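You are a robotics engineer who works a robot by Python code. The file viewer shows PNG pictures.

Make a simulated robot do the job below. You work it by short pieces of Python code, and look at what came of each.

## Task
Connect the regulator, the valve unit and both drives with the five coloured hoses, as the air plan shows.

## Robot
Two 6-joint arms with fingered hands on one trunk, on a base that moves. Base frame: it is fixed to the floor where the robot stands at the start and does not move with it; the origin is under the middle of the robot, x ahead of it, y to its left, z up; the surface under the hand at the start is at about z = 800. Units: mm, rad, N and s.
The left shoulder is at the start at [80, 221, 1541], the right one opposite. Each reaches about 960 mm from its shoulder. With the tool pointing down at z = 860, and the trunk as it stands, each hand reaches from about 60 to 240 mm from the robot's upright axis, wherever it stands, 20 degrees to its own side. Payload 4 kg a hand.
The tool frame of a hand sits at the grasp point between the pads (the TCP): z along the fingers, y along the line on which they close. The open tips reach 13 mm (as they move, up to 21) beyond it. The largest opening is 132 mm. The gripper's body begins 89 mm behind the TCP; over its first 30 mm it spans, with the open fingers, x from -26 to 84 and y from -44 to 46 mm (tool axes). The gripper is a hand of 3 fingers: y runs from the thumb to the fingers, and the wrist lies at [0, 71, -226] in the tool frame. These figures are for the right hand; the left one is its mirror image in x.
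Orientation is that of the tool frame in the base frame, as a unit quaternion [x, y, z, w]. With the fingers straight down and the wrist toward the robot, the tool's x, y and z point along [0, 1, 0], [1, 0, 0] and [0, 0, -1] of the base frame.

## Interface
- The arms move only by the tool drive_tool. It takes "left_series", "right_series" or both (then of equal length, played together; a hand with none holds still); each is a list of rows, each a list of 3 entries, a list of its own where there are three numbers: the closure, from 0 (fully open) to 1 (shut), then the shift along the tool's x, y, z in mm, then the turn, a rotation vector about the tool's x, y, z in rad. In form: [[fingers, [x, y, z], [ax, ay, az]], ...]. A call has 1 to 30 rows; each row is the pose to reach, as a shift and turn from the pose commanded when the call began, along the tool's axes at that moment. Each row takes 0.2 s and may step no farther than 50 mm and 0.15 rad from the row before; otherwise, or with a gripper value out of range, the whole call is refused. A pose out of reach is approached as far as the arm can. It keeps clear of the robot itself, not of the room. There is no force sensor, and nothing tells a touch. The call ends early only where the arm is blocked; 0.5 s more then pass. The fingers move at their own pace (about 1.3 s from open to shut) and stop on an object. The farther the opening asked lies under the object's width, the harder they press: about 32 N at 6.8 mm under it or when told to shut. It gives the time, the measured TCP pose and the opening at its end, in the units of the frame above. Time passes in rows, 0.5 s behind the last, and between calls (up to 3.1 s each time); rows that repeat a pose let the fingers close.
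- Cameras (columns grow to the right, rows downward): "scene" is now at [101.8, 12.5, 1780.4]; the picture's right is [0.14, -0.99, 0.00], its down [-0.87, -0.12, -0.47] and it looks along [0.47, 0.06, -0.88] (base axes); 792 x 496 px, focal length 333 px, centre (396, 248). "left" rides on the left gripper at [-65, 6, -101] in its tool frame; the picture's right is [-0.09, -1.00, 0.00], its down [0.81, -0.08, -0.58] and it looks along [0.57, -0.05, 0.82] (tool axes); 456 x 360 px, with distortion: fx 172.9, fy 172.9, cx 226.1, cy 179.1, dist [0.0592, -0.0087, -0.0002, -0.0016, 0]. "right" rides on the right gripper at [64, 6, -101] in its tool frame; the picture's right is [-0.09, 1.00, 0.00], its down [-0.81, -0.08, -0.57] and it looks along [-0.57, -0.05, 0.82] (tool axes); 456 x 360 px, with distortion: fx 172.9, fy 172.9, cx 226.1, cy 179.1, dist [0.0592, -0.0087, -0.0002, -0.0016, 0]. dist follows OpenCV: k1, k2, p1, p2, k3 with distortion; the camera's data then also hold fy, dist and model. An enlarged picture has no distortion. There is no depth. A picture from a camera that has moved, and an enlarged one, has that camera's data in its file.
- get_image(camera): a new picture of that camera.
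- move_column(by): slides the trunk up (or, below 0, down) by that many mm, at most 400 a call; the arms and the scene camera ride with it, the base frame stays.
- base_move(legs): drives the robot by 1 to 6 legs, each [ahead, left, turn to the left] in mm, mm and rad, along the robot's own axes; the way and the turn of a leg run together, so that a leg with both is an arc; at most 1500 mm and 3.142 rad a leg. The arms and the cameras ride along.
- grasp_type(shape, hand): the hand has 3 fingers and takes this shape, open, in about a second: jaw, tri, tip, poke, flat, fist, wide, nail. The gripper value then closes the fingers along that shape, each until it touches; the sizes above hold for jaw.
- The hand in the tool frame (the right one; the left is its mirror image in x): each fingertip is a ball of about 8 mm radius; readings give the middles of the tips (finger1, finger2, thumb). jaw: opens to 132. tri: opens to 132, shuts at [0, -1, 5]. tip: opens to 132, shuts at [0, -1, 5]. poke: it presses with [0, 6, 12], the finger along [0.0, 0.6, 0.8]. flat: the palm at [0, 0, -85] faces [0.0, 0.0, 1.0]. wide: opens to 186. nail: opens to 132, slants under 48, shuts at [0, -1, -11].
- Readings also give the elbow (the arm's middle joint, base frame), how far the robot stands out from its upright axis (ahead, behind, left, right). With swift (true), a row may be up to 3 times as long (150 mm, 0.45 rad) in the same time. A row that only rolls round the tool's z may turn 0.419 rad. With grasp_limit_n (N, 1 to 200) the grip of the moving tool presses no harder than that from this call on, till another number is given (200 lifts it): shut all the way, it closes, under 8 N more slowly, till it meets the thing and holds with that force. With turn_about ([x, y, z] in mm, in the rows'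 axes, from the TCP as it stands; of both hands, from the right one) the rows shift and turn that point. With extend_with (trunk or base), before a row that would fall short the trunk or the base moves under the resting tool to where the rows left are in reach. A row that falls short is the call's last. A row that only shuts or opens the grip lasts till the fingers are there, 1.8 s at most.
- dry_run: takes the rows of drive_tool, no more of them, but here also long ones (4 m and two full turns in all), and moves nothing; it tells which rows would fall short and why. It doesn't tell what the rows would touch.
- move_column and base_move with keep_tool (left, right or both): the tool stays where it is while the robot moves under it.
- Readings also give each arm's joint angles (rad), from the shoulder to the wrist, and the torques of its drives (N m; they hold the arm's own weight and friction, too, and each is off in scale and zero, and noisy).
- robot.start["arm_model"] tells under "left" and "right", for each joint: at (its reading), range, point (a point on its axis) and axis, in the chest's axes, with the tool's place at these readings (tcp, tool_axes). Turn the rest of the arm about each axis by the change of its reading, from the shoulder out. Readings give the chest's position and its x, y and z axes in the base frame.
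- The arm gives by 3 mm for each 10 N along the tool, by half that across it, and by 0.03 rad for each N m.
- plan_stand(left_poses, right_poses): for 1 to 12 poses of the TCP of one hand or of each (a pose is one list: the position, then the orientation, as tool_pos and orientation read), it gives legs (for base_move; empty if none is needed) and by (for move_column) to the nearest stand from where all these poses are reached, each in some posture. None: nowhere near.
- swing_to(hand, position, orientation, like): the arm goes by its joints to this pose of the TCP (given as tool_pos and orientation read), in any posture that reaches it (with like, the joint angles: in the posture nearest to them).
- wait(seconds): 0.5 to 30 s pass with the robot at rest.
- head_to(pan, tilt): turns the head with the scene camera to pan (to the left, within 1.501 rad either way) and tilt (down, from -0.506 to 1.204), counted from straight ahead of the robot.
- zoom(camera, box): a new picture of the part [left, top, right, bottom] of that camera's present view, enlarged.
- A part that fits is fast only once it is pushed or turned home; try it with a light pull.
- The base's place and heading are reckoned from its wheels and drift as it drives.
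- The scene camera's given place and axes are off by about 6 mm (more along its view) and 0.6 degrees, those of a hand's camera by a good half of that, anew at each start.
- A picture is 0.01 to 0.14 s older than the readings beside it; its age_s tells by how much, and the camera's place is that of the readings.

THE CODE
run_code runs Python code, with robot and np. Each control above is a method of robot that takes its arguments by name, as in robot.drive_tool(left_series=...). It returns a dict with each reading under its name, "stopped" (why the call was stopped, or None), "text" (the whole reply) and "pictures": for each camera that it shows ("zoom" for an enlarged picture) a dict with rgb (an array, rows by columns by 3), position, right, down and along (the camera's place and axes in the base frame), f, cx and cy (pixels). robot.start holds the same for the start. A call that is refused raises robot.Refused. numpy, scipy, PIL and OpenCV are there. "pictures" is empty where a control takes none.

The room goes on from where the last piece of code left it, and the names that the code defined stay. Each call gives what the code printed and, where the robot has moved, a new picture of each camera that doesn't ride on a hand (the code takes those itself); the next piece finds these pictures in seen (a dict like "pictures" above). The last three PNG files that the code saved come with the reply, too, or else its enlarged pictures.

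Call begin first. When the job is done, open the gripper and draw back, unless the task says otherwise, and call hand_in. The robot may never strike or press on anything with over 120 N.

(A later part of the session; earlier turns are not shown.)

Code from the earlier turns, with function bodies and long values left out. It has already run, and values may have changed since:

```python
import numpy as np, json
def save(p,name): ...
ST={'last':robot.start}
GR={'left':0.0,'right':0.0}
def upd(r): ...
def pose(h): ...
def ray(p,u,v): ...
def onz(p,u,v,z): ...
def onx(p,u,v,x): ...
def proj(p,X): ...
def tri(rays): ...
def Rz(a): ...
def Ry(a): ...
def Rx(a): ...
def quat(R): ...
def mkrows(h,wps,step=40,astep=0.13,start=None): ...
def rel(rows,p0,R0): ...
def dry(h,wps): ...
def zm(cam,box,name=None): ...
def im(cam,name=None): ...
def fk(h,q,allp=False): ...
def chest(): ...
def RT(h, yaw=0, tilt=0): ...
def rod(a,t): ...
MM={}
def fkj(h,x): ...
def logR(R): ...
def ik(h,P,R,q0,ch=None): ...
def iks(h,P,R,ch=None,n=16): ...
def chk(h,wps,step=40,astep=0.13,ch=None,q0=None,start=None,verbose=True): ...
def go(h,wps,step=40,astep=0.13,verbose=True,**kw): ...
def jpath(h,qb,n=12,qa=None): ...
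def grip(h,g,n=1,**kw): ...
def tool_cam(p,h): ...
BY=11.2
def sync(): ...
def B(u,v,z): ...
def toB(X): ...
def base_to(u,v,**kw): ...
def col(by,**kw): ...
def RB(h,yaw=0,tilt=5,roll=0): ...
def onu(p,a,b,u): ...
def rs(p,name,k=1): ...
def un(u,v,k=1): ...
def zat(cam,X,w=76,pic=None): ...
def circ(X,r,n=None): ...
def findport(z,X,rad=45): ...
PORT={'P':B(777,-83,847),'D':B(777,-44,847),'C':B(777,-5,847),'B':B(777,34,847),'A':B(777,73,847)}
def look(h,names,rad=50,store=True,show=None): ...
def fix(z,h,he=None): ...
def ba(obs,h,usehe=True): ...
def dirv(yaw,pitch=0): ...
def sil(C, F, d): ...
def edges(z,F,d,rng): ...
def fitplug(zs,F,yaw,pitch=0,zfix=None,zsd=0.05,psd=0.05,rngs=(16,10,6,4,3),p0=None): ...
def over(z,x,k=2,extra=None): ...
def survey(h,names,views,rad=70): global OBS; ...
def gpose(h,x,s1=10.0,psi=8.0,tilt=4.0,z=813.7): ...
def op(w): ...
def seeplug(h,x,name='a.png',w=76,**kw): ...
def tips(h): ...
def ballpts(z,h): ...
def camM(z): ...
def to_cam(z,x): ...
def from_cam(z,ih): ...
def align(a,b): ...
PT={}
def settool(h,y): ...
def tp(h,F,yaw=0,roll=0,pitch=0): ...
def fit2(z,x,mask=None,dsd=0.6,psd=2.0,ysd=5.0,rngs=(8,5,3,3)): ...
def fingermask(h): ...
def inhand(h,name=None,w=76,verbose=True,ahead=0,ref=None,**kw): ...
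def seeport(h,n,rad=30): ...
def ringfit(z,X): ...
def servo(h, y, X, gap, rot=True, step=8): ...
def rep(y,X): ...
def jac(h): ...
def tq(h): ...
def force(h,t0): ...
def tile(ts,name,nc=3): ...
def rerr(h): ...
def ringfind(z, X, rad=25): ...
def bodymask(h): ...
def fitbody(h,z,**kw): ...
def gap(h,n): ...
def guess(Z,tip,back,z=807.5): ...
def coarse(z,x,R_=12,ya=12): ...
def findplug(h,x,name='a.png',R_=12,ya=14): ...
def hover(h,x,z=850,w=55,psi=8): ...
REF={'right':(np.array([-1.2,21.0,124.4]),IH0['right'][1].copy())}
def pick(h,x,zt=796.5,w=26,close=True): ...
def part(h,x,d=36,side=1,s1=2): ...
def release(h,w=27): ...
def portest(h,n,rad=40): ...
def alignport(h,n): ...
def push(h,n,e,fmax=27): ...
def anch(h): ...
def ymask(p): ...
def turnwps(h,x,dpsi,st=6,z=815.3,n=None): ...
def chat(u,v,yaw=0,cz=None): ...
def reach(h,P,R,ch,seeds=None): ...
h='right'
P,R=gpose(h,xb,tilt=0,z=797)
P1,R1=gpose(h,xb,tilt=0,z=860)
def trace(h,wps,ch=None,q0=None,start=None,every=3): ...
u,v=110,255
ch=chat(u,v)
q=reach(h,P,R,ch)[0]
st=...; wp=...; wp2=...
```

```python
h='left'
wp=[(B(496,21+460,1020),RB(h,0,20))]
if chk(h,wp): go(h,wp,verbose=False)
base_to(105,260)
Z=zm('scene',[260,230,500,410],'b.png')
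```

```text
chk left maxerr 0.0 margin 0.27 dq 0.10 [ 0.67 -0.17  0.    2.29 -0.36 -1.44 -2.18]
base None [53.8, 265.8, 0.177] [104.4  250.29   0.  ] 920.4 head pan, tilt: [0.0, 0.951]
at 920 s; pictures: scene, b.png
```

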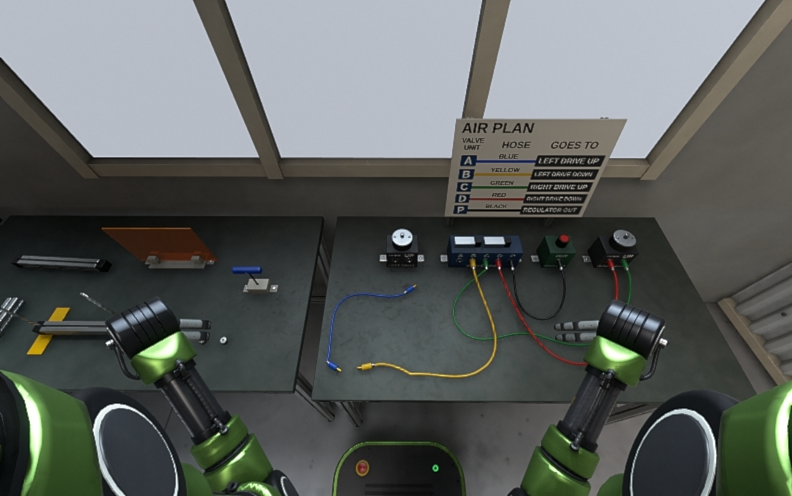

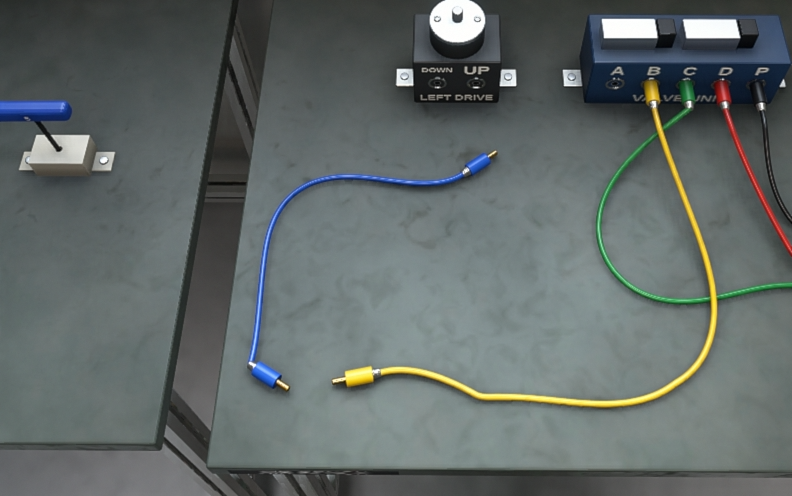

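```python
h='right'
xb=guess(Z,(290,390),(247,364))
upd(robot.grasp_type(shape='nail',hand=h)); GR[h]=0; sync()
v=250
P1,R1=gpose(h,xb,tilt=0,z=860)
wp=[(B(540,v-300,960),RB(h,0,25,15),op(55)),(B(580,v-100,920),RB(h,-45,20,35)),(B(530,v+70,890),RB(h,-90,0,32)),(B(490,400,870),RB(h,-120,0,15)),(P1,R1)]
if chk(h,wp):
    go(h,wp)
    if ST['ok']:
        hover(h,xb); xb,z=findplug(h,xb)
```

```text
guess [464.38 412.79 807.5 ] yaw -120.0 len 50.3
chk right maxerr 0.0 margin 0.08 dq 0.20 [-0.82  0.4   0.    1.16  0.66 -1.8   1.26]
right t 927.5 pos [382.2 514.  860.9] err [ 1.25 -0.16  0.9 ] rerr [-0.25 -0.06 -0.23] open 55.0 q [-0.822, 0.382, 0.0, 1.187, 0.658, -1.808, 1.274]
chk right maxerr 0.0 margin 0.23 dq 0.06 [-0.82  0.4   0.    1.13  0.66 -1.78  1.24]
right t 928.3 pos [381.1 515.  850.8] err [0.15 0.84 0.8 ] rerr [-0.25 -0.06 -0.23] open 55.0 q [-0.822, 0.384, 0.0, 1.154, 0.653, -1.784, 1.255]
plug [458.12 415.44 807.51] yaw -121.4 pitch -0.0 res 0.46 shift [ 0.04 -0.24  0.01]
  total shift [-6.25  2.66  0.01] -1.4
at 929 s; pictures: scene, a.png
```

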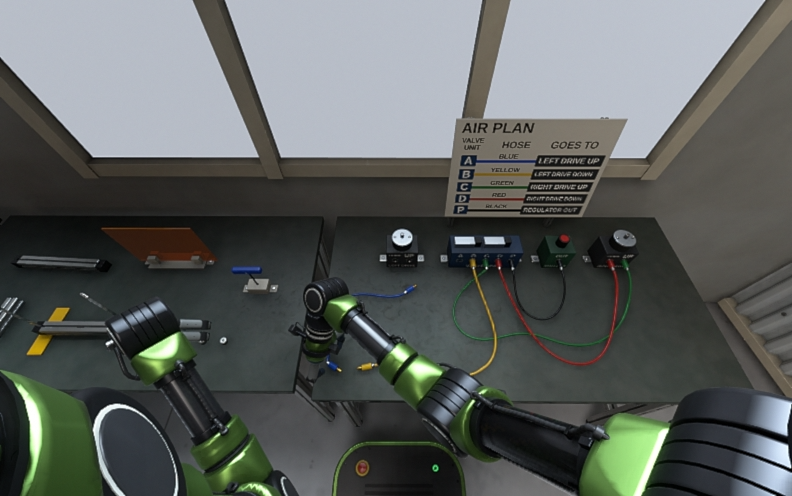

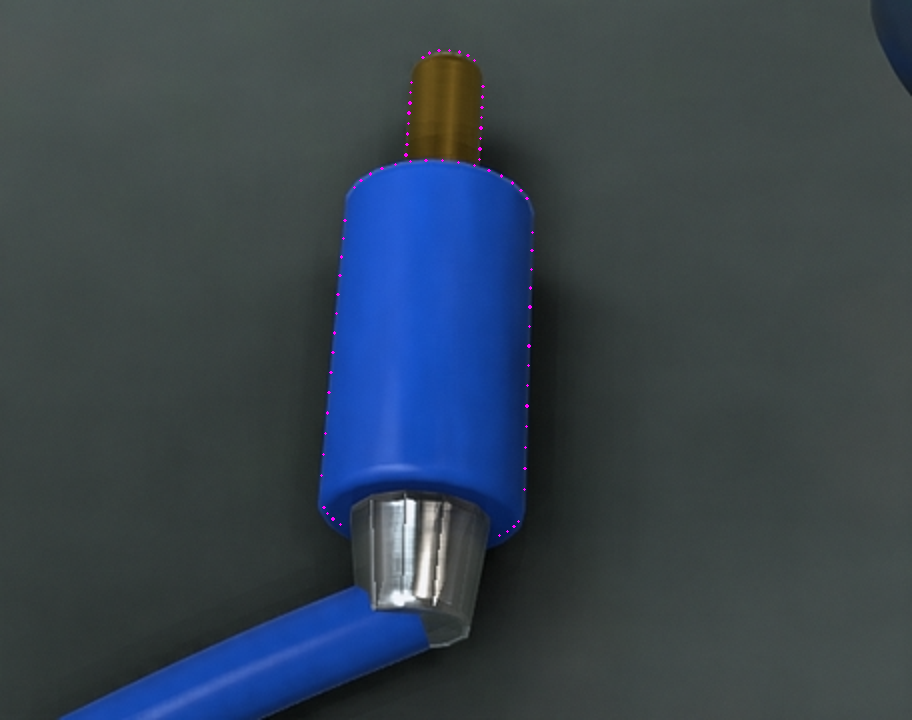

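```python
pick('right',xb)
```

```text
dz 22 offset [ 0.73  0.01 22.13] yaw diff -1.4 res 0.61
 dz 8 offset [-1.53 -0.26  9.75] yaw diff -1.7 res 0.50
 touch [-1.47  1.28 -5.68] 799.9
inhand F_cam [ -0.65  22.5  124.  ] tool [-20.94  -6.18 -13.03] dir [-0.982, -0.176, 0.068] | B [456.69 414.25 843.11] yaw -123.5 pitch -4.2 res 1.08 n 40
inhand F_cam [  0.02  22.86 123.97] tool [-21.35  -5.44 -13.25] dir [-0.981, -0.176, 0.079] | B [457.22 413.61 843.29] yaw -123.6 pitch -4.7 res 0.82 n 29
 opening 10.5 [[12.3, 14.3, -12.9], [-11.3, 14.3, -9.2], [0.0, -9.7, -13.5]]
at 940 s; pictures: scene, a.png
```

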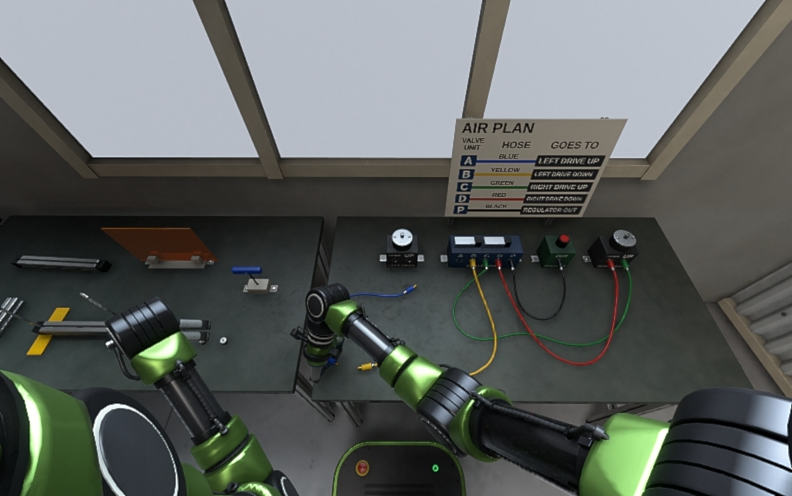

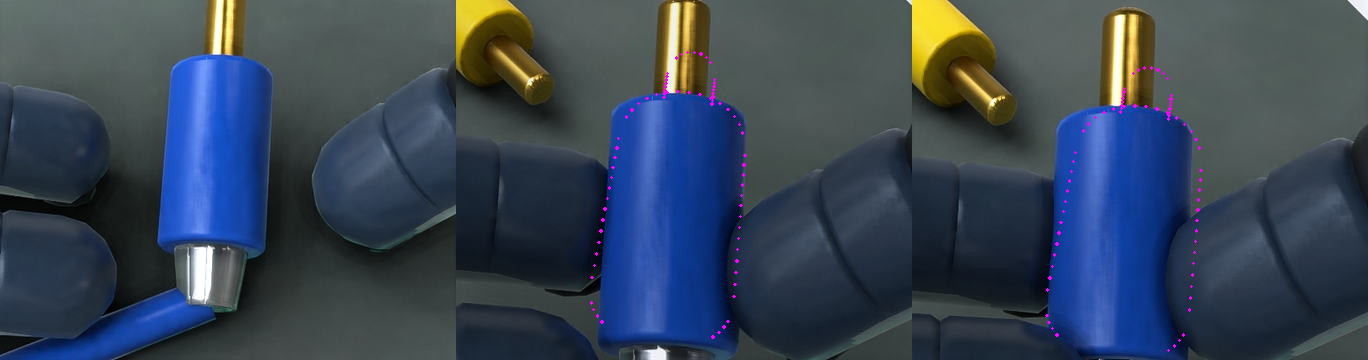

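```python
h='right'
p=im(h); rs(p,'a.png',2)
z=zat(h,pose(h)[0]+[0,0,11],w=120); rs(z,'b.png',2)
```

```text
at 941 s; pictures: a.png, b.png
```

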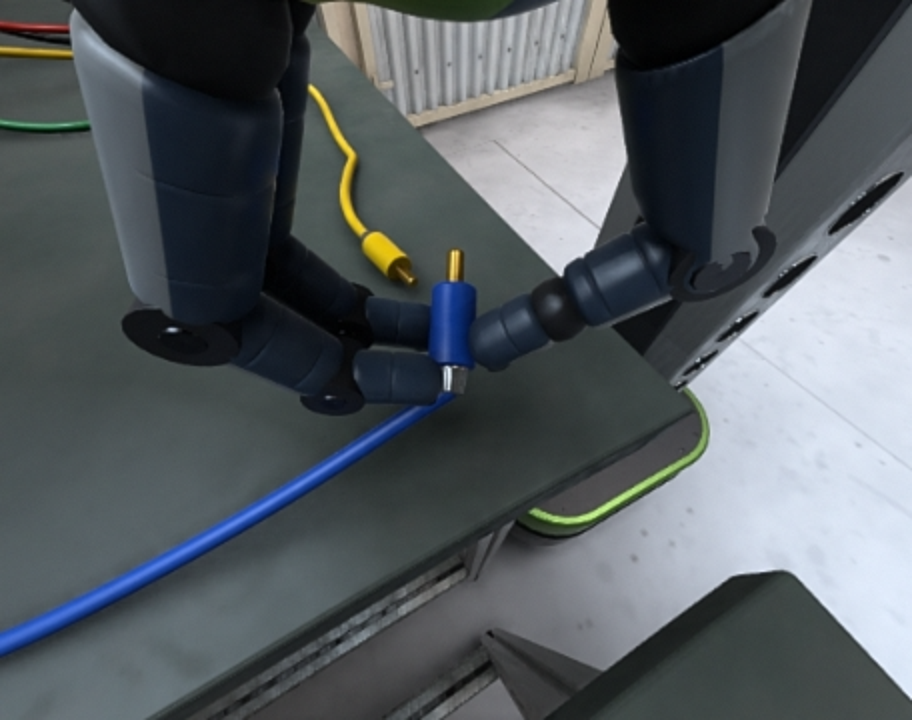

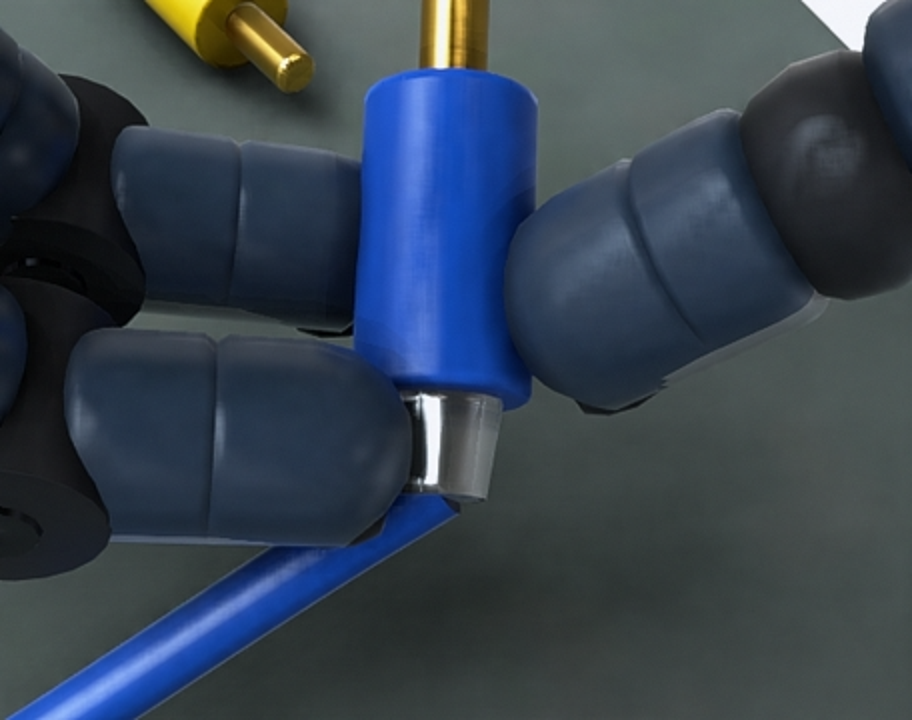

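```python
h='right'
def nomtool(h):
    pic=fix(im(h),h); x=from_cam(pic,REF[h]); settool(h,x); print(PT[h])
nomtool(h)
wp=[tp(h,B(485,385,850),-118,15),tp(h,B(510,320,855),-100,28),tp(h,B(515,250,855),-75,30),tp(h,B(545,195,850),-45,20)]
if chk(h,wp): go(h,wp,step=20,astep=0.1)
p=im(h); rs(p,'a.png',2)
Z=zm('scene',[280,230,520,410],'b.png')
```

```text
(array([-19.95,  -6.53, -11.72]), array([-0.99, -0.12,  0.01]))
chk right maxerr 0.0 margin 0.05 dq 0.16 [-0.51  0.02  0.    1.63 -0.19 -1.95 -0.44]
right t 944.9 pos [485.  315.4 840.6] err [0.85 0.25 0.37] rerr [ 0.06  0.03 -0.01] open 10.1 q [-0.511, 0.014, 0.0, 1.646, -0.19, -1.962, -0.436]
at 945 s; pictures: scene, a.png, b.png
```

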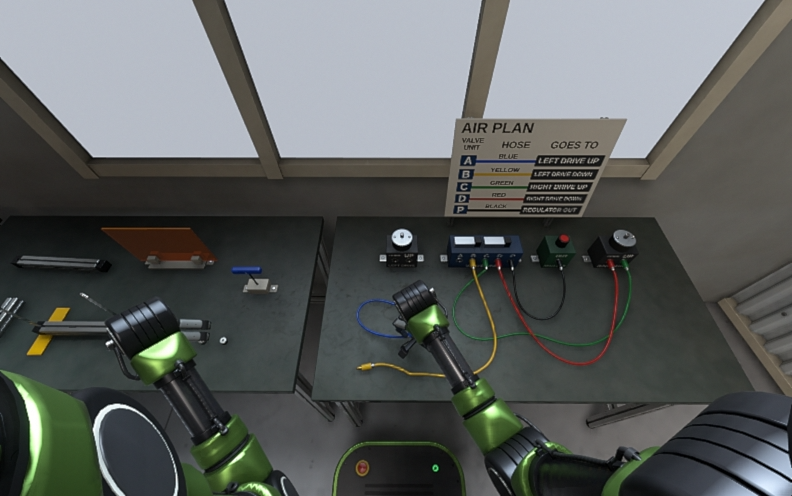

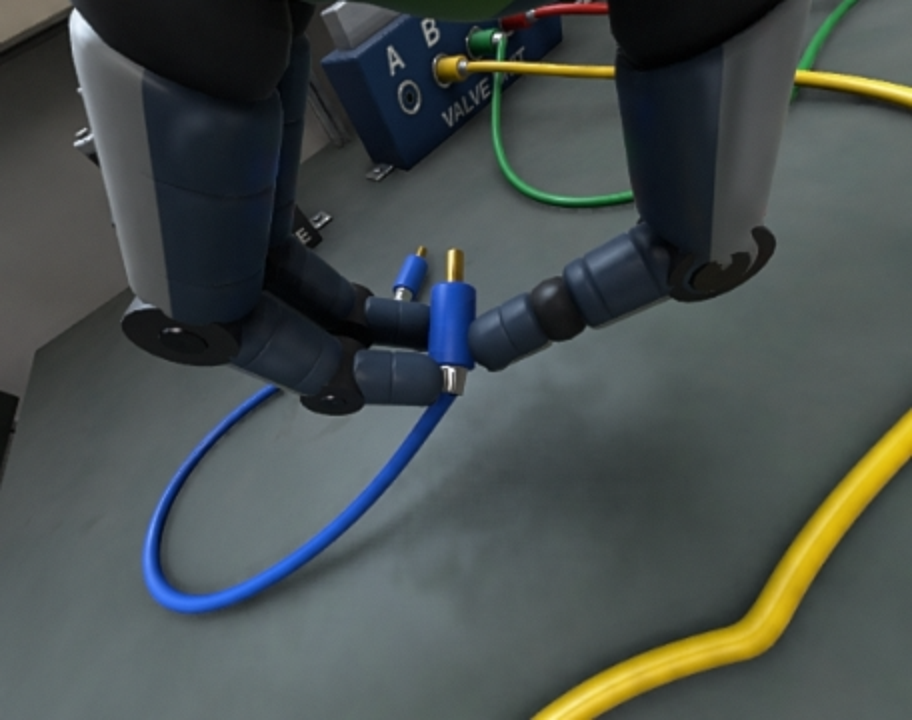

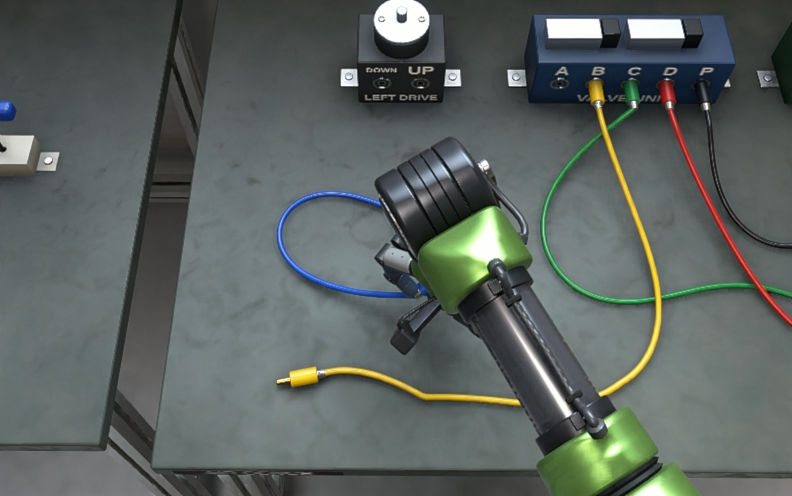

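```python
h='right'
for (bu,bv,cz) in ((104,250,1460),(104,250,1540),(104,350,1460),(104,400,1460),(104,400,1520)):
    print(bu,bv,cz)
    for (u,v) in ((560,165),(600,155),(650,145),(700,130)):
        out=[]
        for ya in (-75,-60,-45,-30):
            x=np.r_[B(u,v,807.5),BY+ya,0]; ms=[]
            for zz in (797,850):
                P,R=gpose(h,x,tilt=0,z=zz); q,e,m=reach(h,P,R,chat(bu,bv,0,cz)); ms.append(m if q is not None else -1)
            out.append('%.2f'%min(ms))
        print('  ',u,v,out)
```

```text
104 250 1460
   560 165 ['-1.00', '-1.00', '-1.00', '-1.00']
   600 155 ['-1.00', '-1.00', '-1.00', '-1.00']
   650 145 ['-1.00', '-1.00', '-1.00', '0.01']
   700 130 ['-1.00', '-1.00', '-1.00', '0.12']
104 250 1540
   560 165 ['-1.00', '-1.00', '0.03', '0.10']
   600 155 ['-1.00', '-1.00', '0.10', '0.16']
   650 145 ['-1.00', '-1.00', '-1.00', '-1.00']
   700 130 ['-1.00', '-1.00', '-1.00', '-1.00']
104 350 1460
   560 165 ['-1.00', '-1.00', '-1.00', '-1.00']
   600 155 ['-1.00', '-1.00', '-1.00', '0.01']
   650 145 ['-1.00', '-1.00', '-1.00', '0.08']
   700 130 ['-1.00', '0.01', '0.07', '0.17']
104 400 1460
   560 165 ['-1.00', '-1.00', '-1.00', '0.03']
   600 155 ['-1.00', '-1.00', '-1.00', '0.07']
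   650 145 ['-1.00', '-1.00', '0.01', '0.13']
   700 130 ['-1.00', '0.04', '0.11', '0.21']
104 400 1520
   560 165 ['-1.00', '-1.00', '0.06', '0.18']
   600 155 ['-1.00', '0.02', '0.11', '0.22']
   650 145 ['-1.00', '0.11', '0.19', '0.29']
   700 130 ['-1.00', '-1.00', '-1.00', '-1.00']
at 945 s; pictures: none, as the robot has not moved
```

```python
h='right'
wp=[tp(h,B(515,120,850),-40,20),tp(h,B(520,80,850),-30,15),tp(h,B(590,115,850),-15,10),tp(h,B(665,140,845),-15,0)]
if chk(h,wp): go(h,wp,step=15,astep=0.1)
p=im(h); rs(p,'a.png',2)
Z=zm('scene',[280,230,520,410],'b.png')
```

```text
chk right maxerr 0.0 margin 0.06 dq 0.26 [-0.39  0.38  0.    1.09 -0.62 -1.82 -1.1 ]
right t 949.5 pos [606.1 272.7 833.9] err [1.12 0.72 0.8 ] rerr [-0.1   0.04 -0.11] open 10.0 q [-0.394, 0.372, 0.0, 1.126, -0.62, -1.831, -1.103]
at 950 s; pictures: scene, a.png, b.png
```

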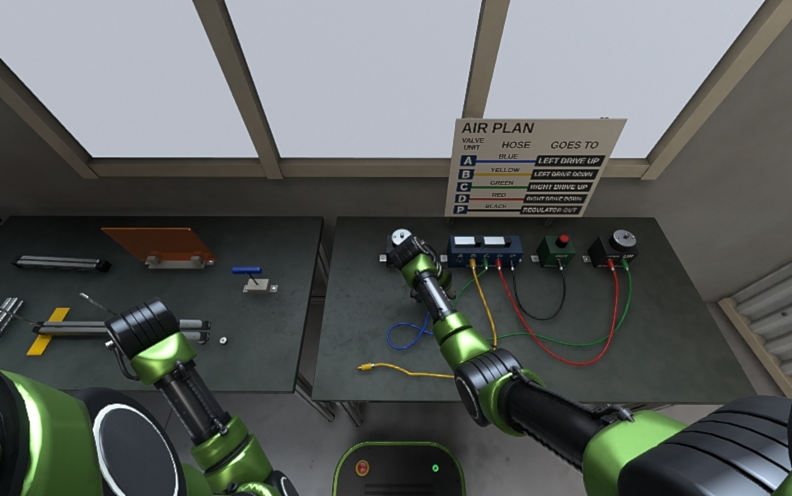

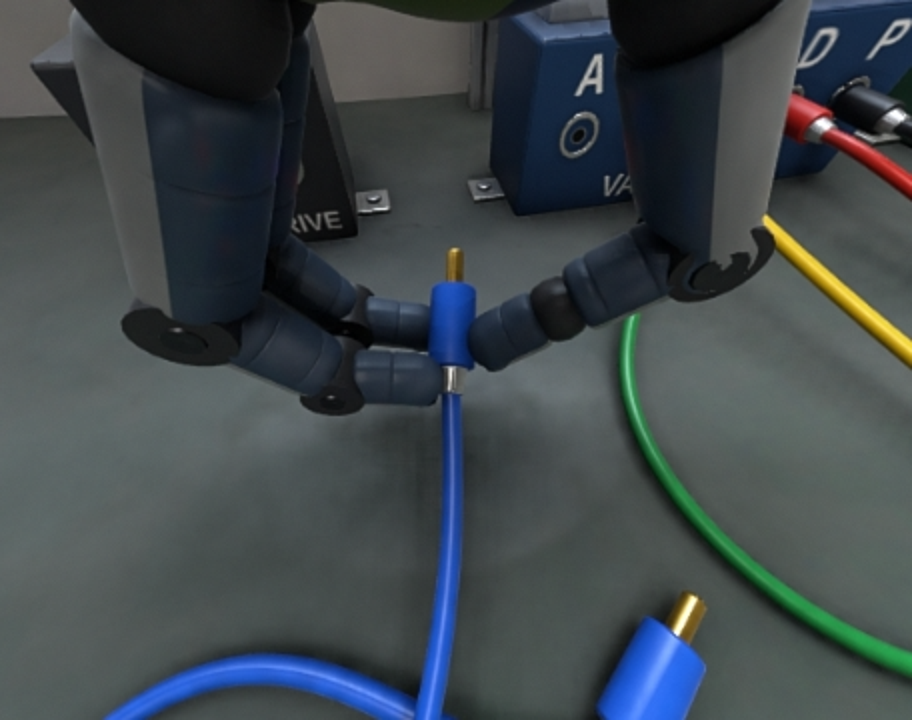

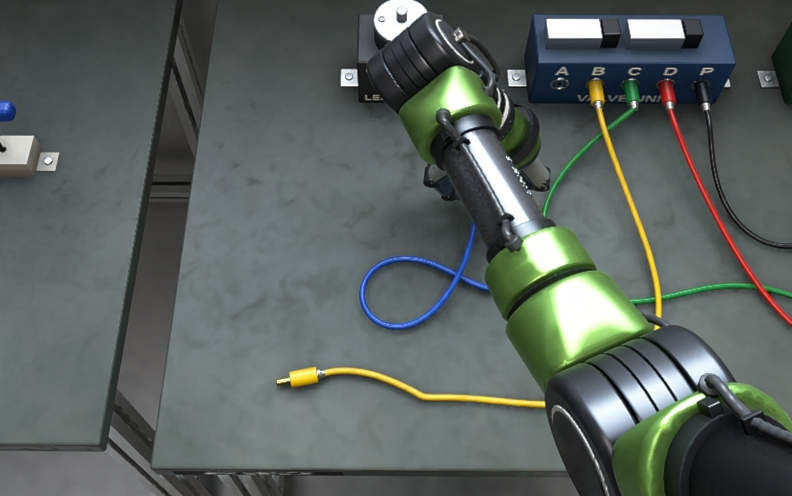

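```python
h='right'
wp=[tp(h,B(630,110,870),-20,5),tp(h,B(570,75,875),-35,15),tp(h,B(515,75,865),-45,22)]
if chk(h,wp): go(h,wp,step=15,astep=0.1)
p=im(h); rs(p,'a.png',2)
Z=zm('scene',[280,230,520,410],'b.png')
```

```text
chk right maxerr 0.0 margin 0.04 dq 0.15 [-0.21 -0.18  0.    1.88 -0.26 -1.9  -0.75]
right t 953.1 pos [479.9 191.9 856.6] err [1.68 0.01 1.08] rerr [-0.14  0.2  -0.08] open 9.9 q [-0.204, -0.188, 0.0, 1.894, -0.257, -1.909, -0.759]
at 953 s; pictures: scene, a.png, b.png
```

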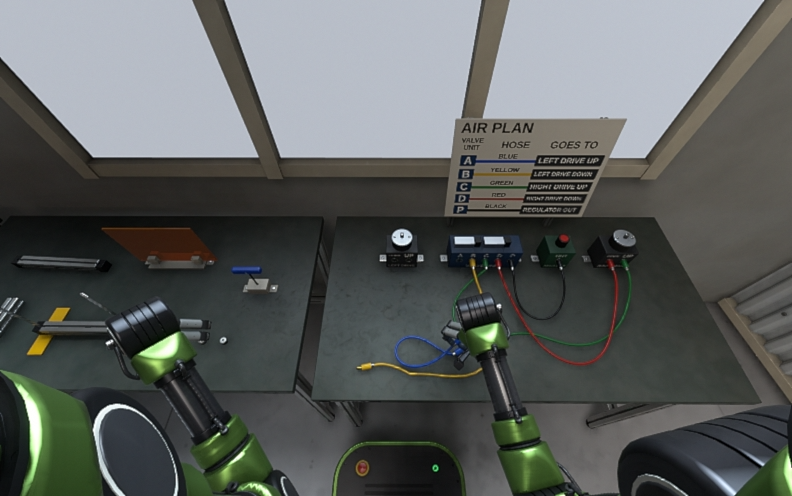

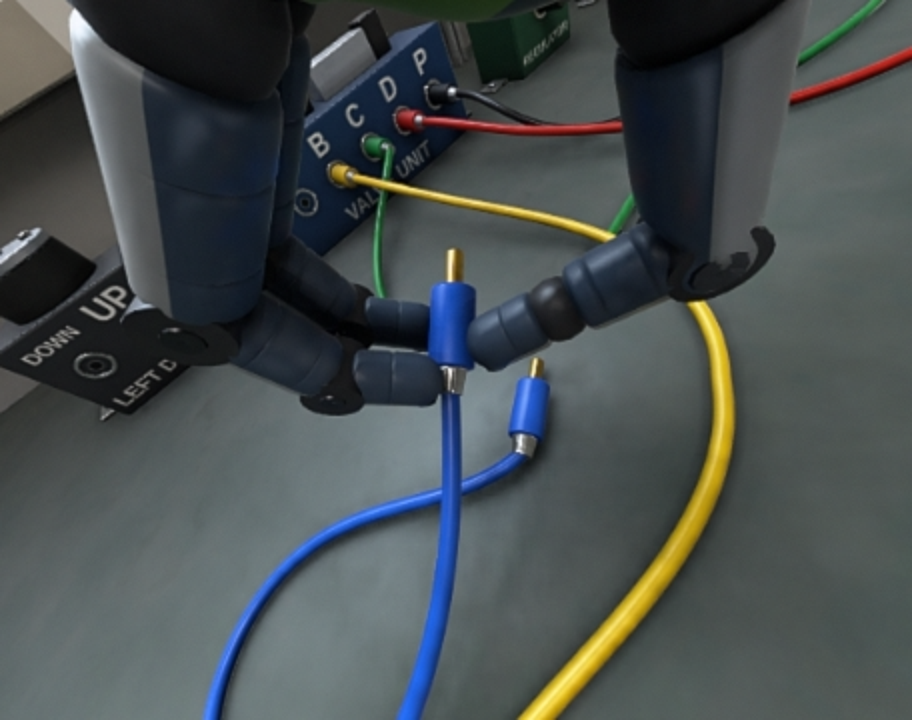

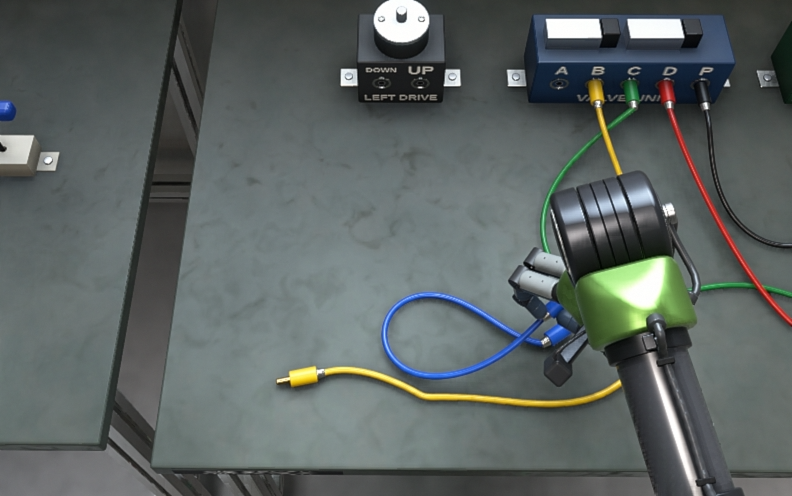

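```python
h='right'
wp=[tp(h,B(470,105,860),-55,25),tp(h,B(455,150,855),-70,30)]
if chk(h,wp): go(h,wp,step=12,astep=0.1)
p=im(h); rs(p,'a.png',2)
Z=zm('scene',[280,230,520,410],'b.png')
```

```text
chk right maxerr 0.0 margin 0.10 dq 0.18 [-0.55 -0.31  0.    1.95 -0.05 -1.82  0.08]
right t 955.6 pos [415.5 259.5 848. ] err [0.76 1.52 1.24] rerr [ 0.31 -0.04  0.  ] open 10.0 q [-0.553, -0.325, 0.0, 1.967, -0.049, -1.822, 0.086]
at 956 s; pictures: scene, a.png, b.png
```

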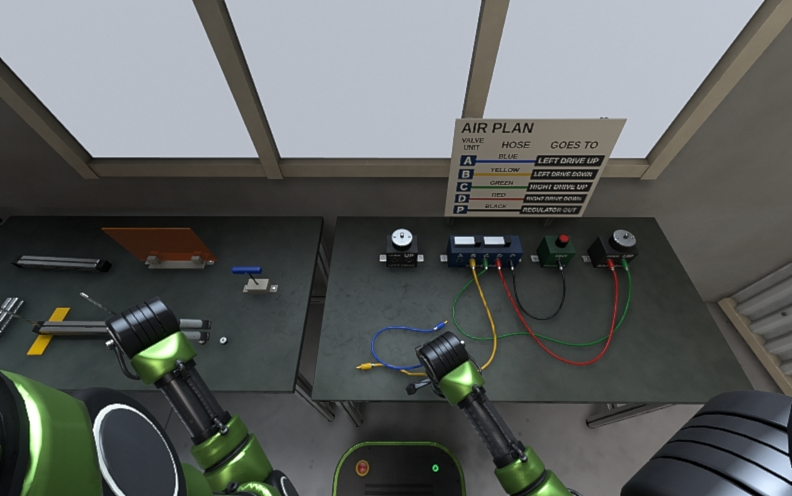

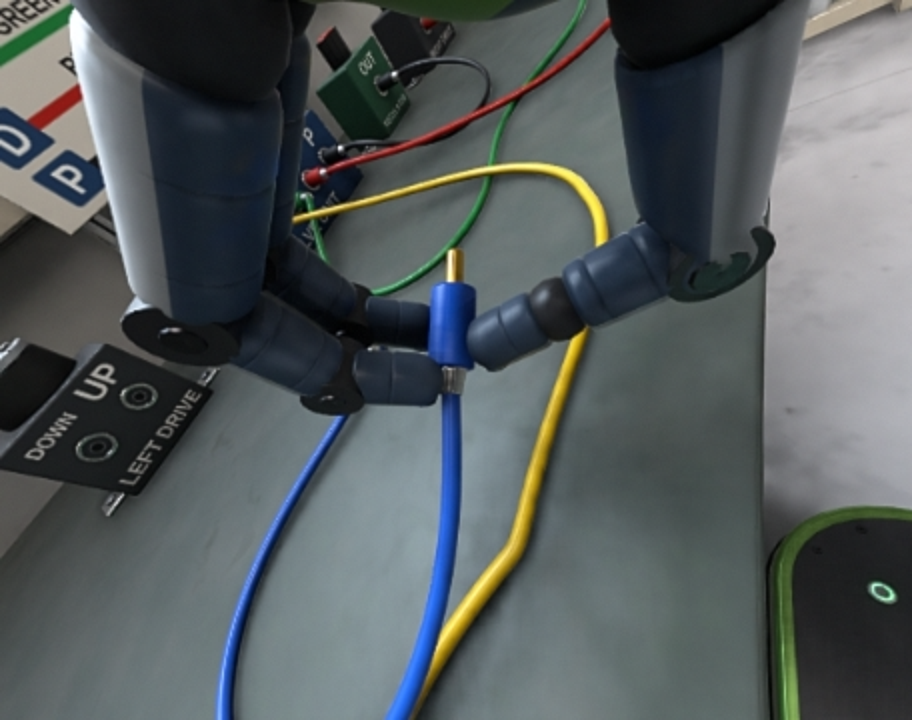

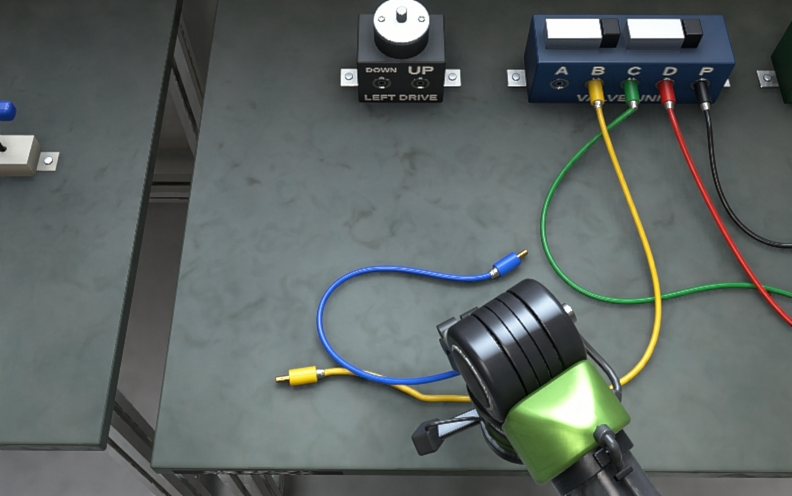

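```python
h='right'
Pd,Rd=tp(h,B(492,178,830),-72,27); Pd[2]=813
wp=[tp(h,B(492,178,850),-72,28),(Pd,Rd)]
if chk(h,wp):
    go(h,wp,step=8,astep=0.1); upd(robot.wait(seconds=0.5))
    T=[np.rot90(im(h)['rgb'],2)]
    grip(h,1.0,n=2,grasp_limit_n=4); grip(h,op(26)); upd(robot.wait(seconds=0.5))
    T.append(np.rot90(im(h)['rgb'],2))
    go(h,[(Pd+[0,0,12],Rd),(Pd+[0,0,70],Rz(0)@tp(h,B(492,178,830),-72,33)[1])],step=8)
    T.append(np.rot90(im(h)['rgb'],2)); tile(T,'a.png')
```

```text
chk right maxerr 0.0 margin 0.13 dq 0.09 [-0.56 -0.15  0.    1.72 -0.03 -1.81  0.13]
right t 958.4 pos [447.5 294.2 814.7] err [1.5  1.72 1.7 ] rerr [-0.07 -0.16  0.04] open 10.0 q [-0.567, -0.159, 0.0, 1.735, -0.031, -1.812, 0.138]
right t 964.1 pos [446.  292.7 883.6] err [0.   0.22 0.6 ] rerr [-0.08 -0.15  0.04] open 26.5 q [-0.585, -0.225, 0.0, 1.981, -0.054, -1.89, 0.15]
at 964 s; pictures: scene, a.png
```

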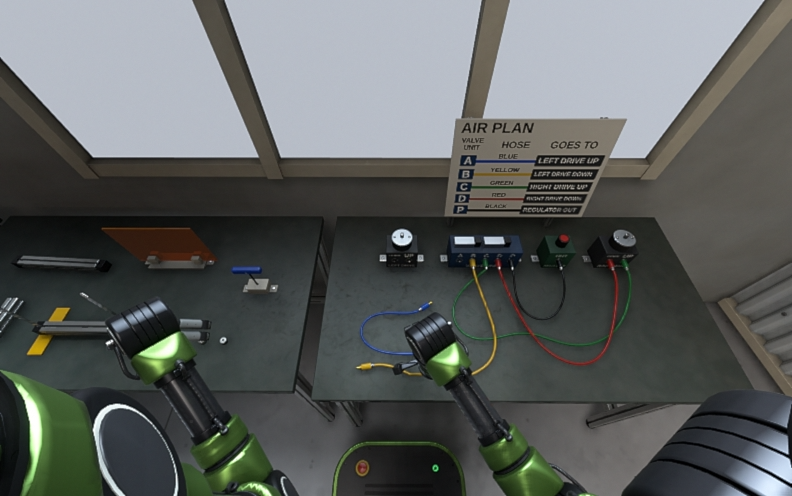

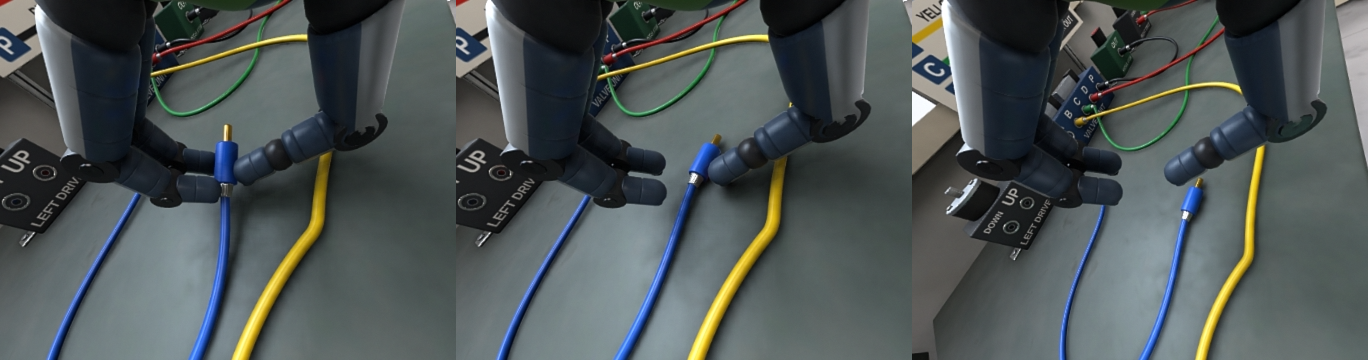

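```python
h='right'
wp=[(B(540,80,930),RB(h,-40,22,33)),(B(530,-50,970),RB(h,0,25,15)),(B(490,-190,1000),RB(h,0,20))]
if chk(h,wp): go(h,wp,verbose=False)
base_to(110,15)
Z=zm('scene',[200,230,440,410],'b.png')
```

```text
chk right maxerr 0.0 margin 0.12 dq 0.20 [ 0.54 -0.21  0.    2.27 -0.42 -1.41 -2.08]
base None [103.1, 40.2, 0.179] [108.94  19.41   0.  ] 970.0 head pan, tilt: [0.0, 0.951]
at 970 s; pictures: scene, b.png
```

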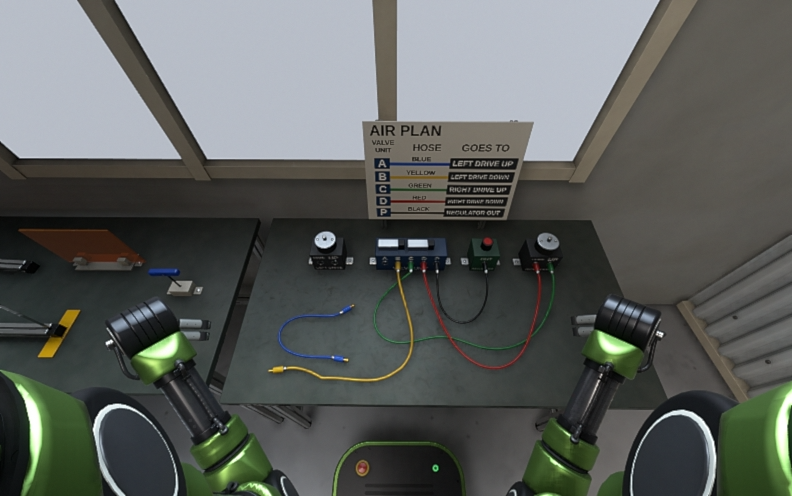

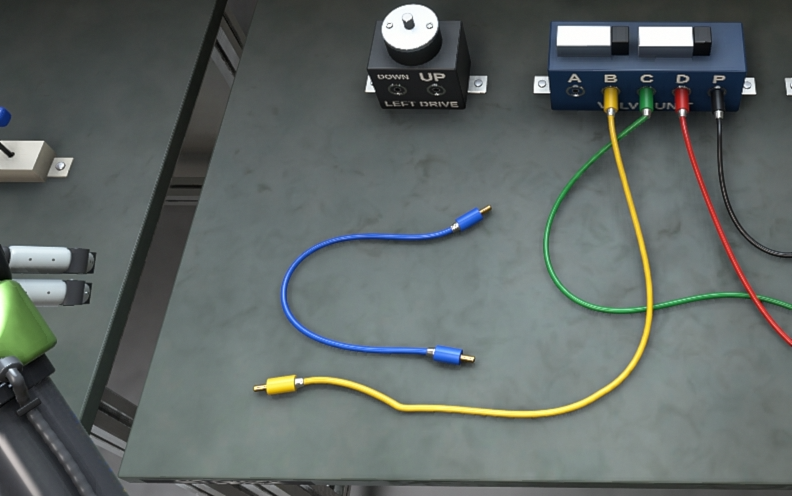

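```python
h='left'
xr=guess(Z,(491,206),(452,229))
print(ST['last'][h+'_shape'],GR[h])
P1,R1=gpose(h,xr,tilt=0,z=870)
wp=[(B(560,340,950),RB(h,-20,10),op(55)),(P1,R1)]
if chk(h,wp):
    go(h,wp)
    if ST['ok']:
        hover(h,xr); xr,z=findplug(h,xr)
```

```text
guess [645.6 158.1 807.5] yaw -56.6 len 47.5
nail 0.6212121212121212
chk left maxerr 0.0 margin 0.29 dq 0.11 [-0.23  0.03  0.    1.68 -0.46 -1.18 -2.39]
left t 973.0 pos [589.7 293.3 868.2] err [ 0.43 -1.89 -1.8 ] rerr [0.15 0.05 0.18] open 55.4 q [-0.241, 0.024, 0.0, 1.684, -0.468, -1.18, -2.379]
chk left maxerr 0.0 margin 0.64 dq 0.06 [-0.23  0.03  0.    1.62 -0.47 -1.12 -2.36]
left t 974.5 pos [590.1 294.3 848.6] err [ 0.83 -0.89 -1.4 ] rerr [0.05 0.1  0.18] open 55.4 q [-0.239, 0.026, 0.0, 1.621, -0.478, -1.124, -2.349]
plug [642.78 161.65 807.48] yaw -57.7 pitch -0.0 res 0.46 shift [ 0.21 -0.26 -0.02]
  total shift [-2.82  3.54 -0.02] -1.0
at 975 s; pictures: scene, a.png
```

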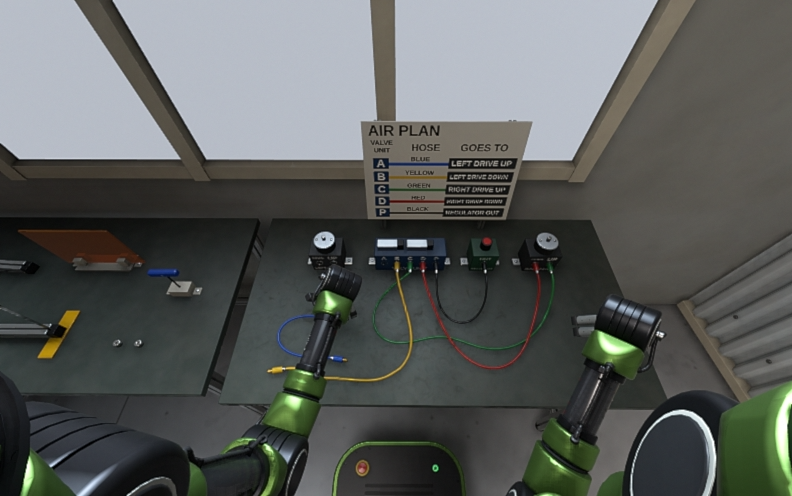

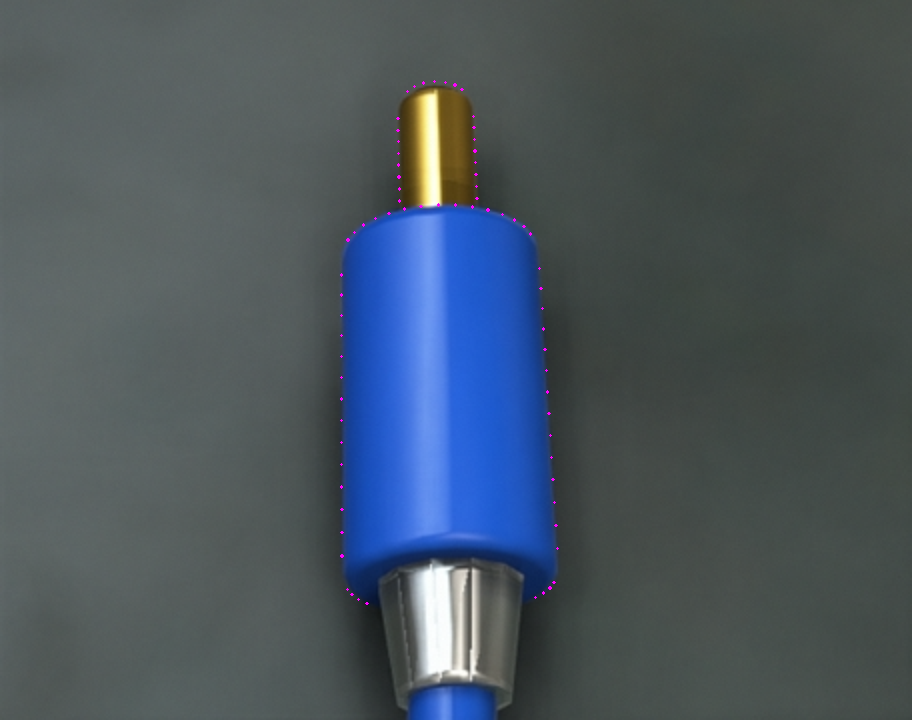

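```python
pick('left',xr)
y,z=inhand('left','b.png',dsd=1.5,psd=8)
```

```text
dz 22 offset [ 0.59  0.28 19.25] yaw diff 1.2 res 0.26
 dz 8 offset [ 0.05 -0.06  6.31] yaw diff 1.2 res 0.30
 touch [-0.79 -1.54 -7.79] 797.7
inhand F_cam [  0.88  15.49 121.59] tool [ 19.79  -2.16 -11.26] dir [0.995, -0.098, 0.007] | B [642.25 161.51 837.48] yaw -59.9 pitch -0.6 res 0.45 n 49
inhand F_cam [  0.32  15.64 121.15] tool [ 19.8   -1.55 -11.7 ] dir [0.996, -0.086, 0.002] | B [641.58 161.05 838.39] yaw -60.6 pitch -0.4 res 0.50 n 46
 opening 10.3 [[-11.9, 11.8, -11.0], [11.6, 12.8, -10.8], [-0.8, -12.6, -13.6]]
inhand F_cam [  0.31  15.53 120.52] tool [ 19.34  -1.49 -12.15] dir [0.996, -0.086, 0.004] | B [641.34 161.44 838.85] yaw -60.5 pitch -0.6 res 0.44 n 45
at 986 s; pictures: scene, a.png, b.png
```

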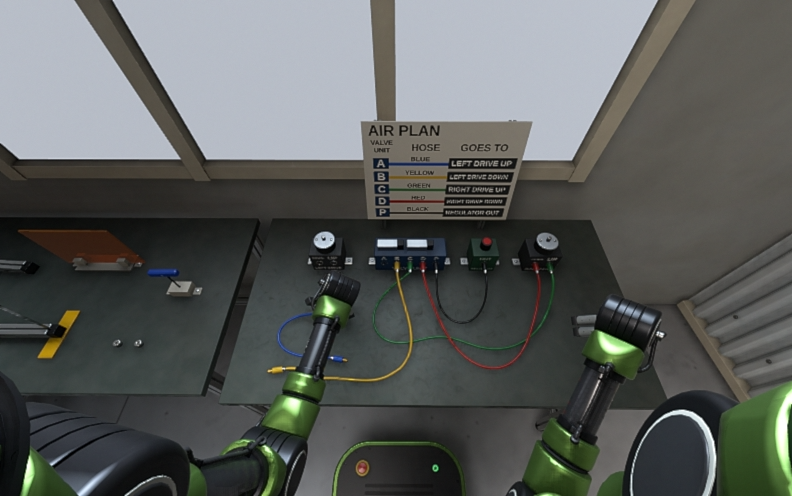

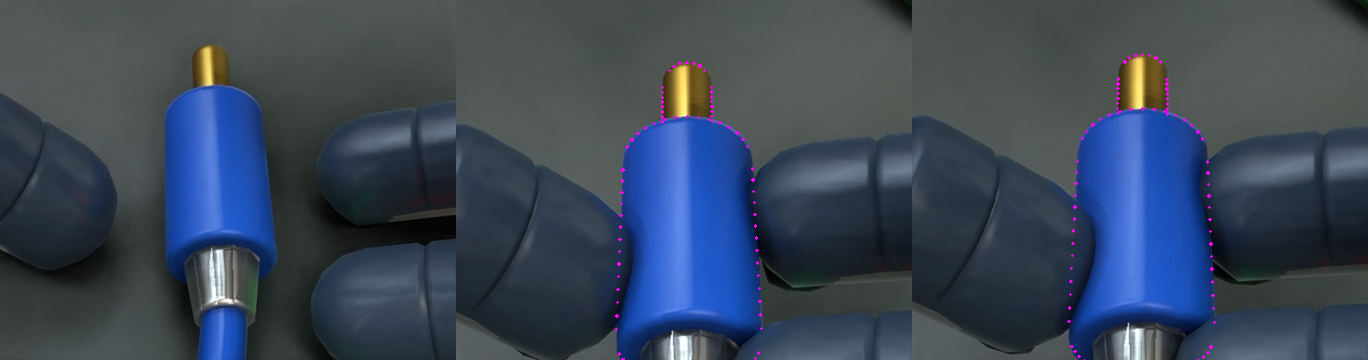

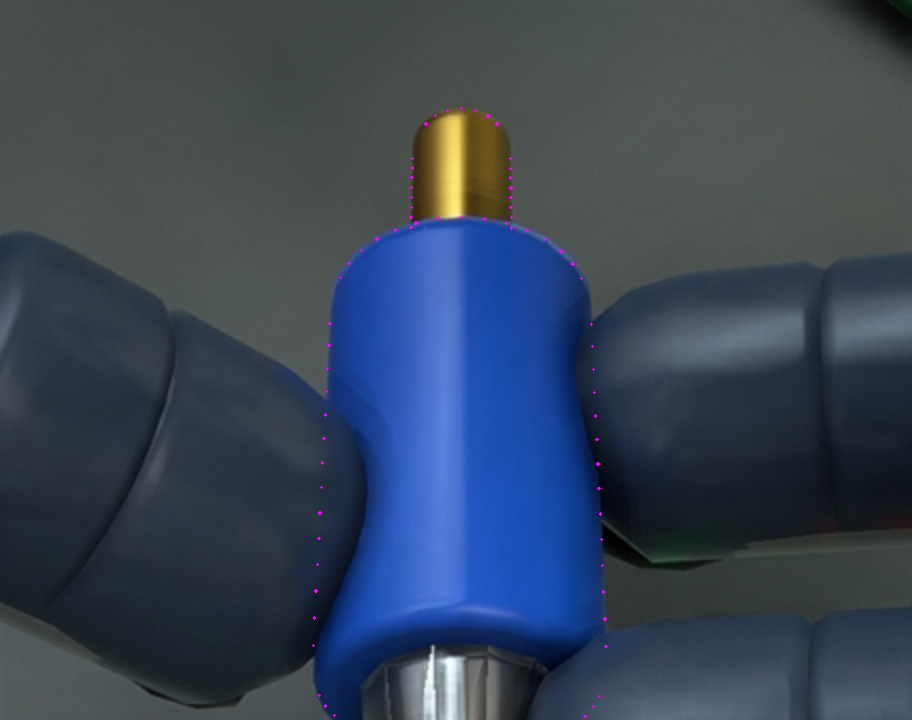

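```python
h='left'
print(toB(PORT['LU']))
wp=[tp(h,B(670,200,846),-40),tp(h,B(700,245,846),-15),tp(h,B(720,250,846),5),tp(h,B(728,218,846),0)]
if chk(h,wp): go(h,wp,step=12,astep=0.08)
upd(robot.wait(seconds=0.5))
y,z=inhand('left','b.png',dsd=1.5,psd=8)
X,ok=portest(h,'LU',rad=100); print(ok)
rs(im(h),'a.png',2)
```

```text
[781.52 217.46 844.34]
chk left maxerr 0.0 margin 0.43 dq 0.10 [-0.16  0.4   0.    1.07 -0.69 -1.55 -1.44]
left t 990.8 pos [653.7 350.9 833. ] err [ 1.39 -0.65 -1.26] rerr [0.1  0.11 0.02] open 10.2 q [-0.169, 0.396, 0.0, 1.082, -0.696, -1.56, -1.435]
inhand F_cam [  0.19  15.4  119.43] tool [ 16.12   0.06 -12.08] dir [0.996, -0.086, 0.007] | B [725.42 215.72 844.81] yaw 0.1 pitch -0.3 res 0.48 n 46
  port LU [778.38 214.23 845.22] ring res 0.08 sc 20.9 r 3.95 res 0.05
True
at 991 s; pictures: scene, b.png, a.png
```

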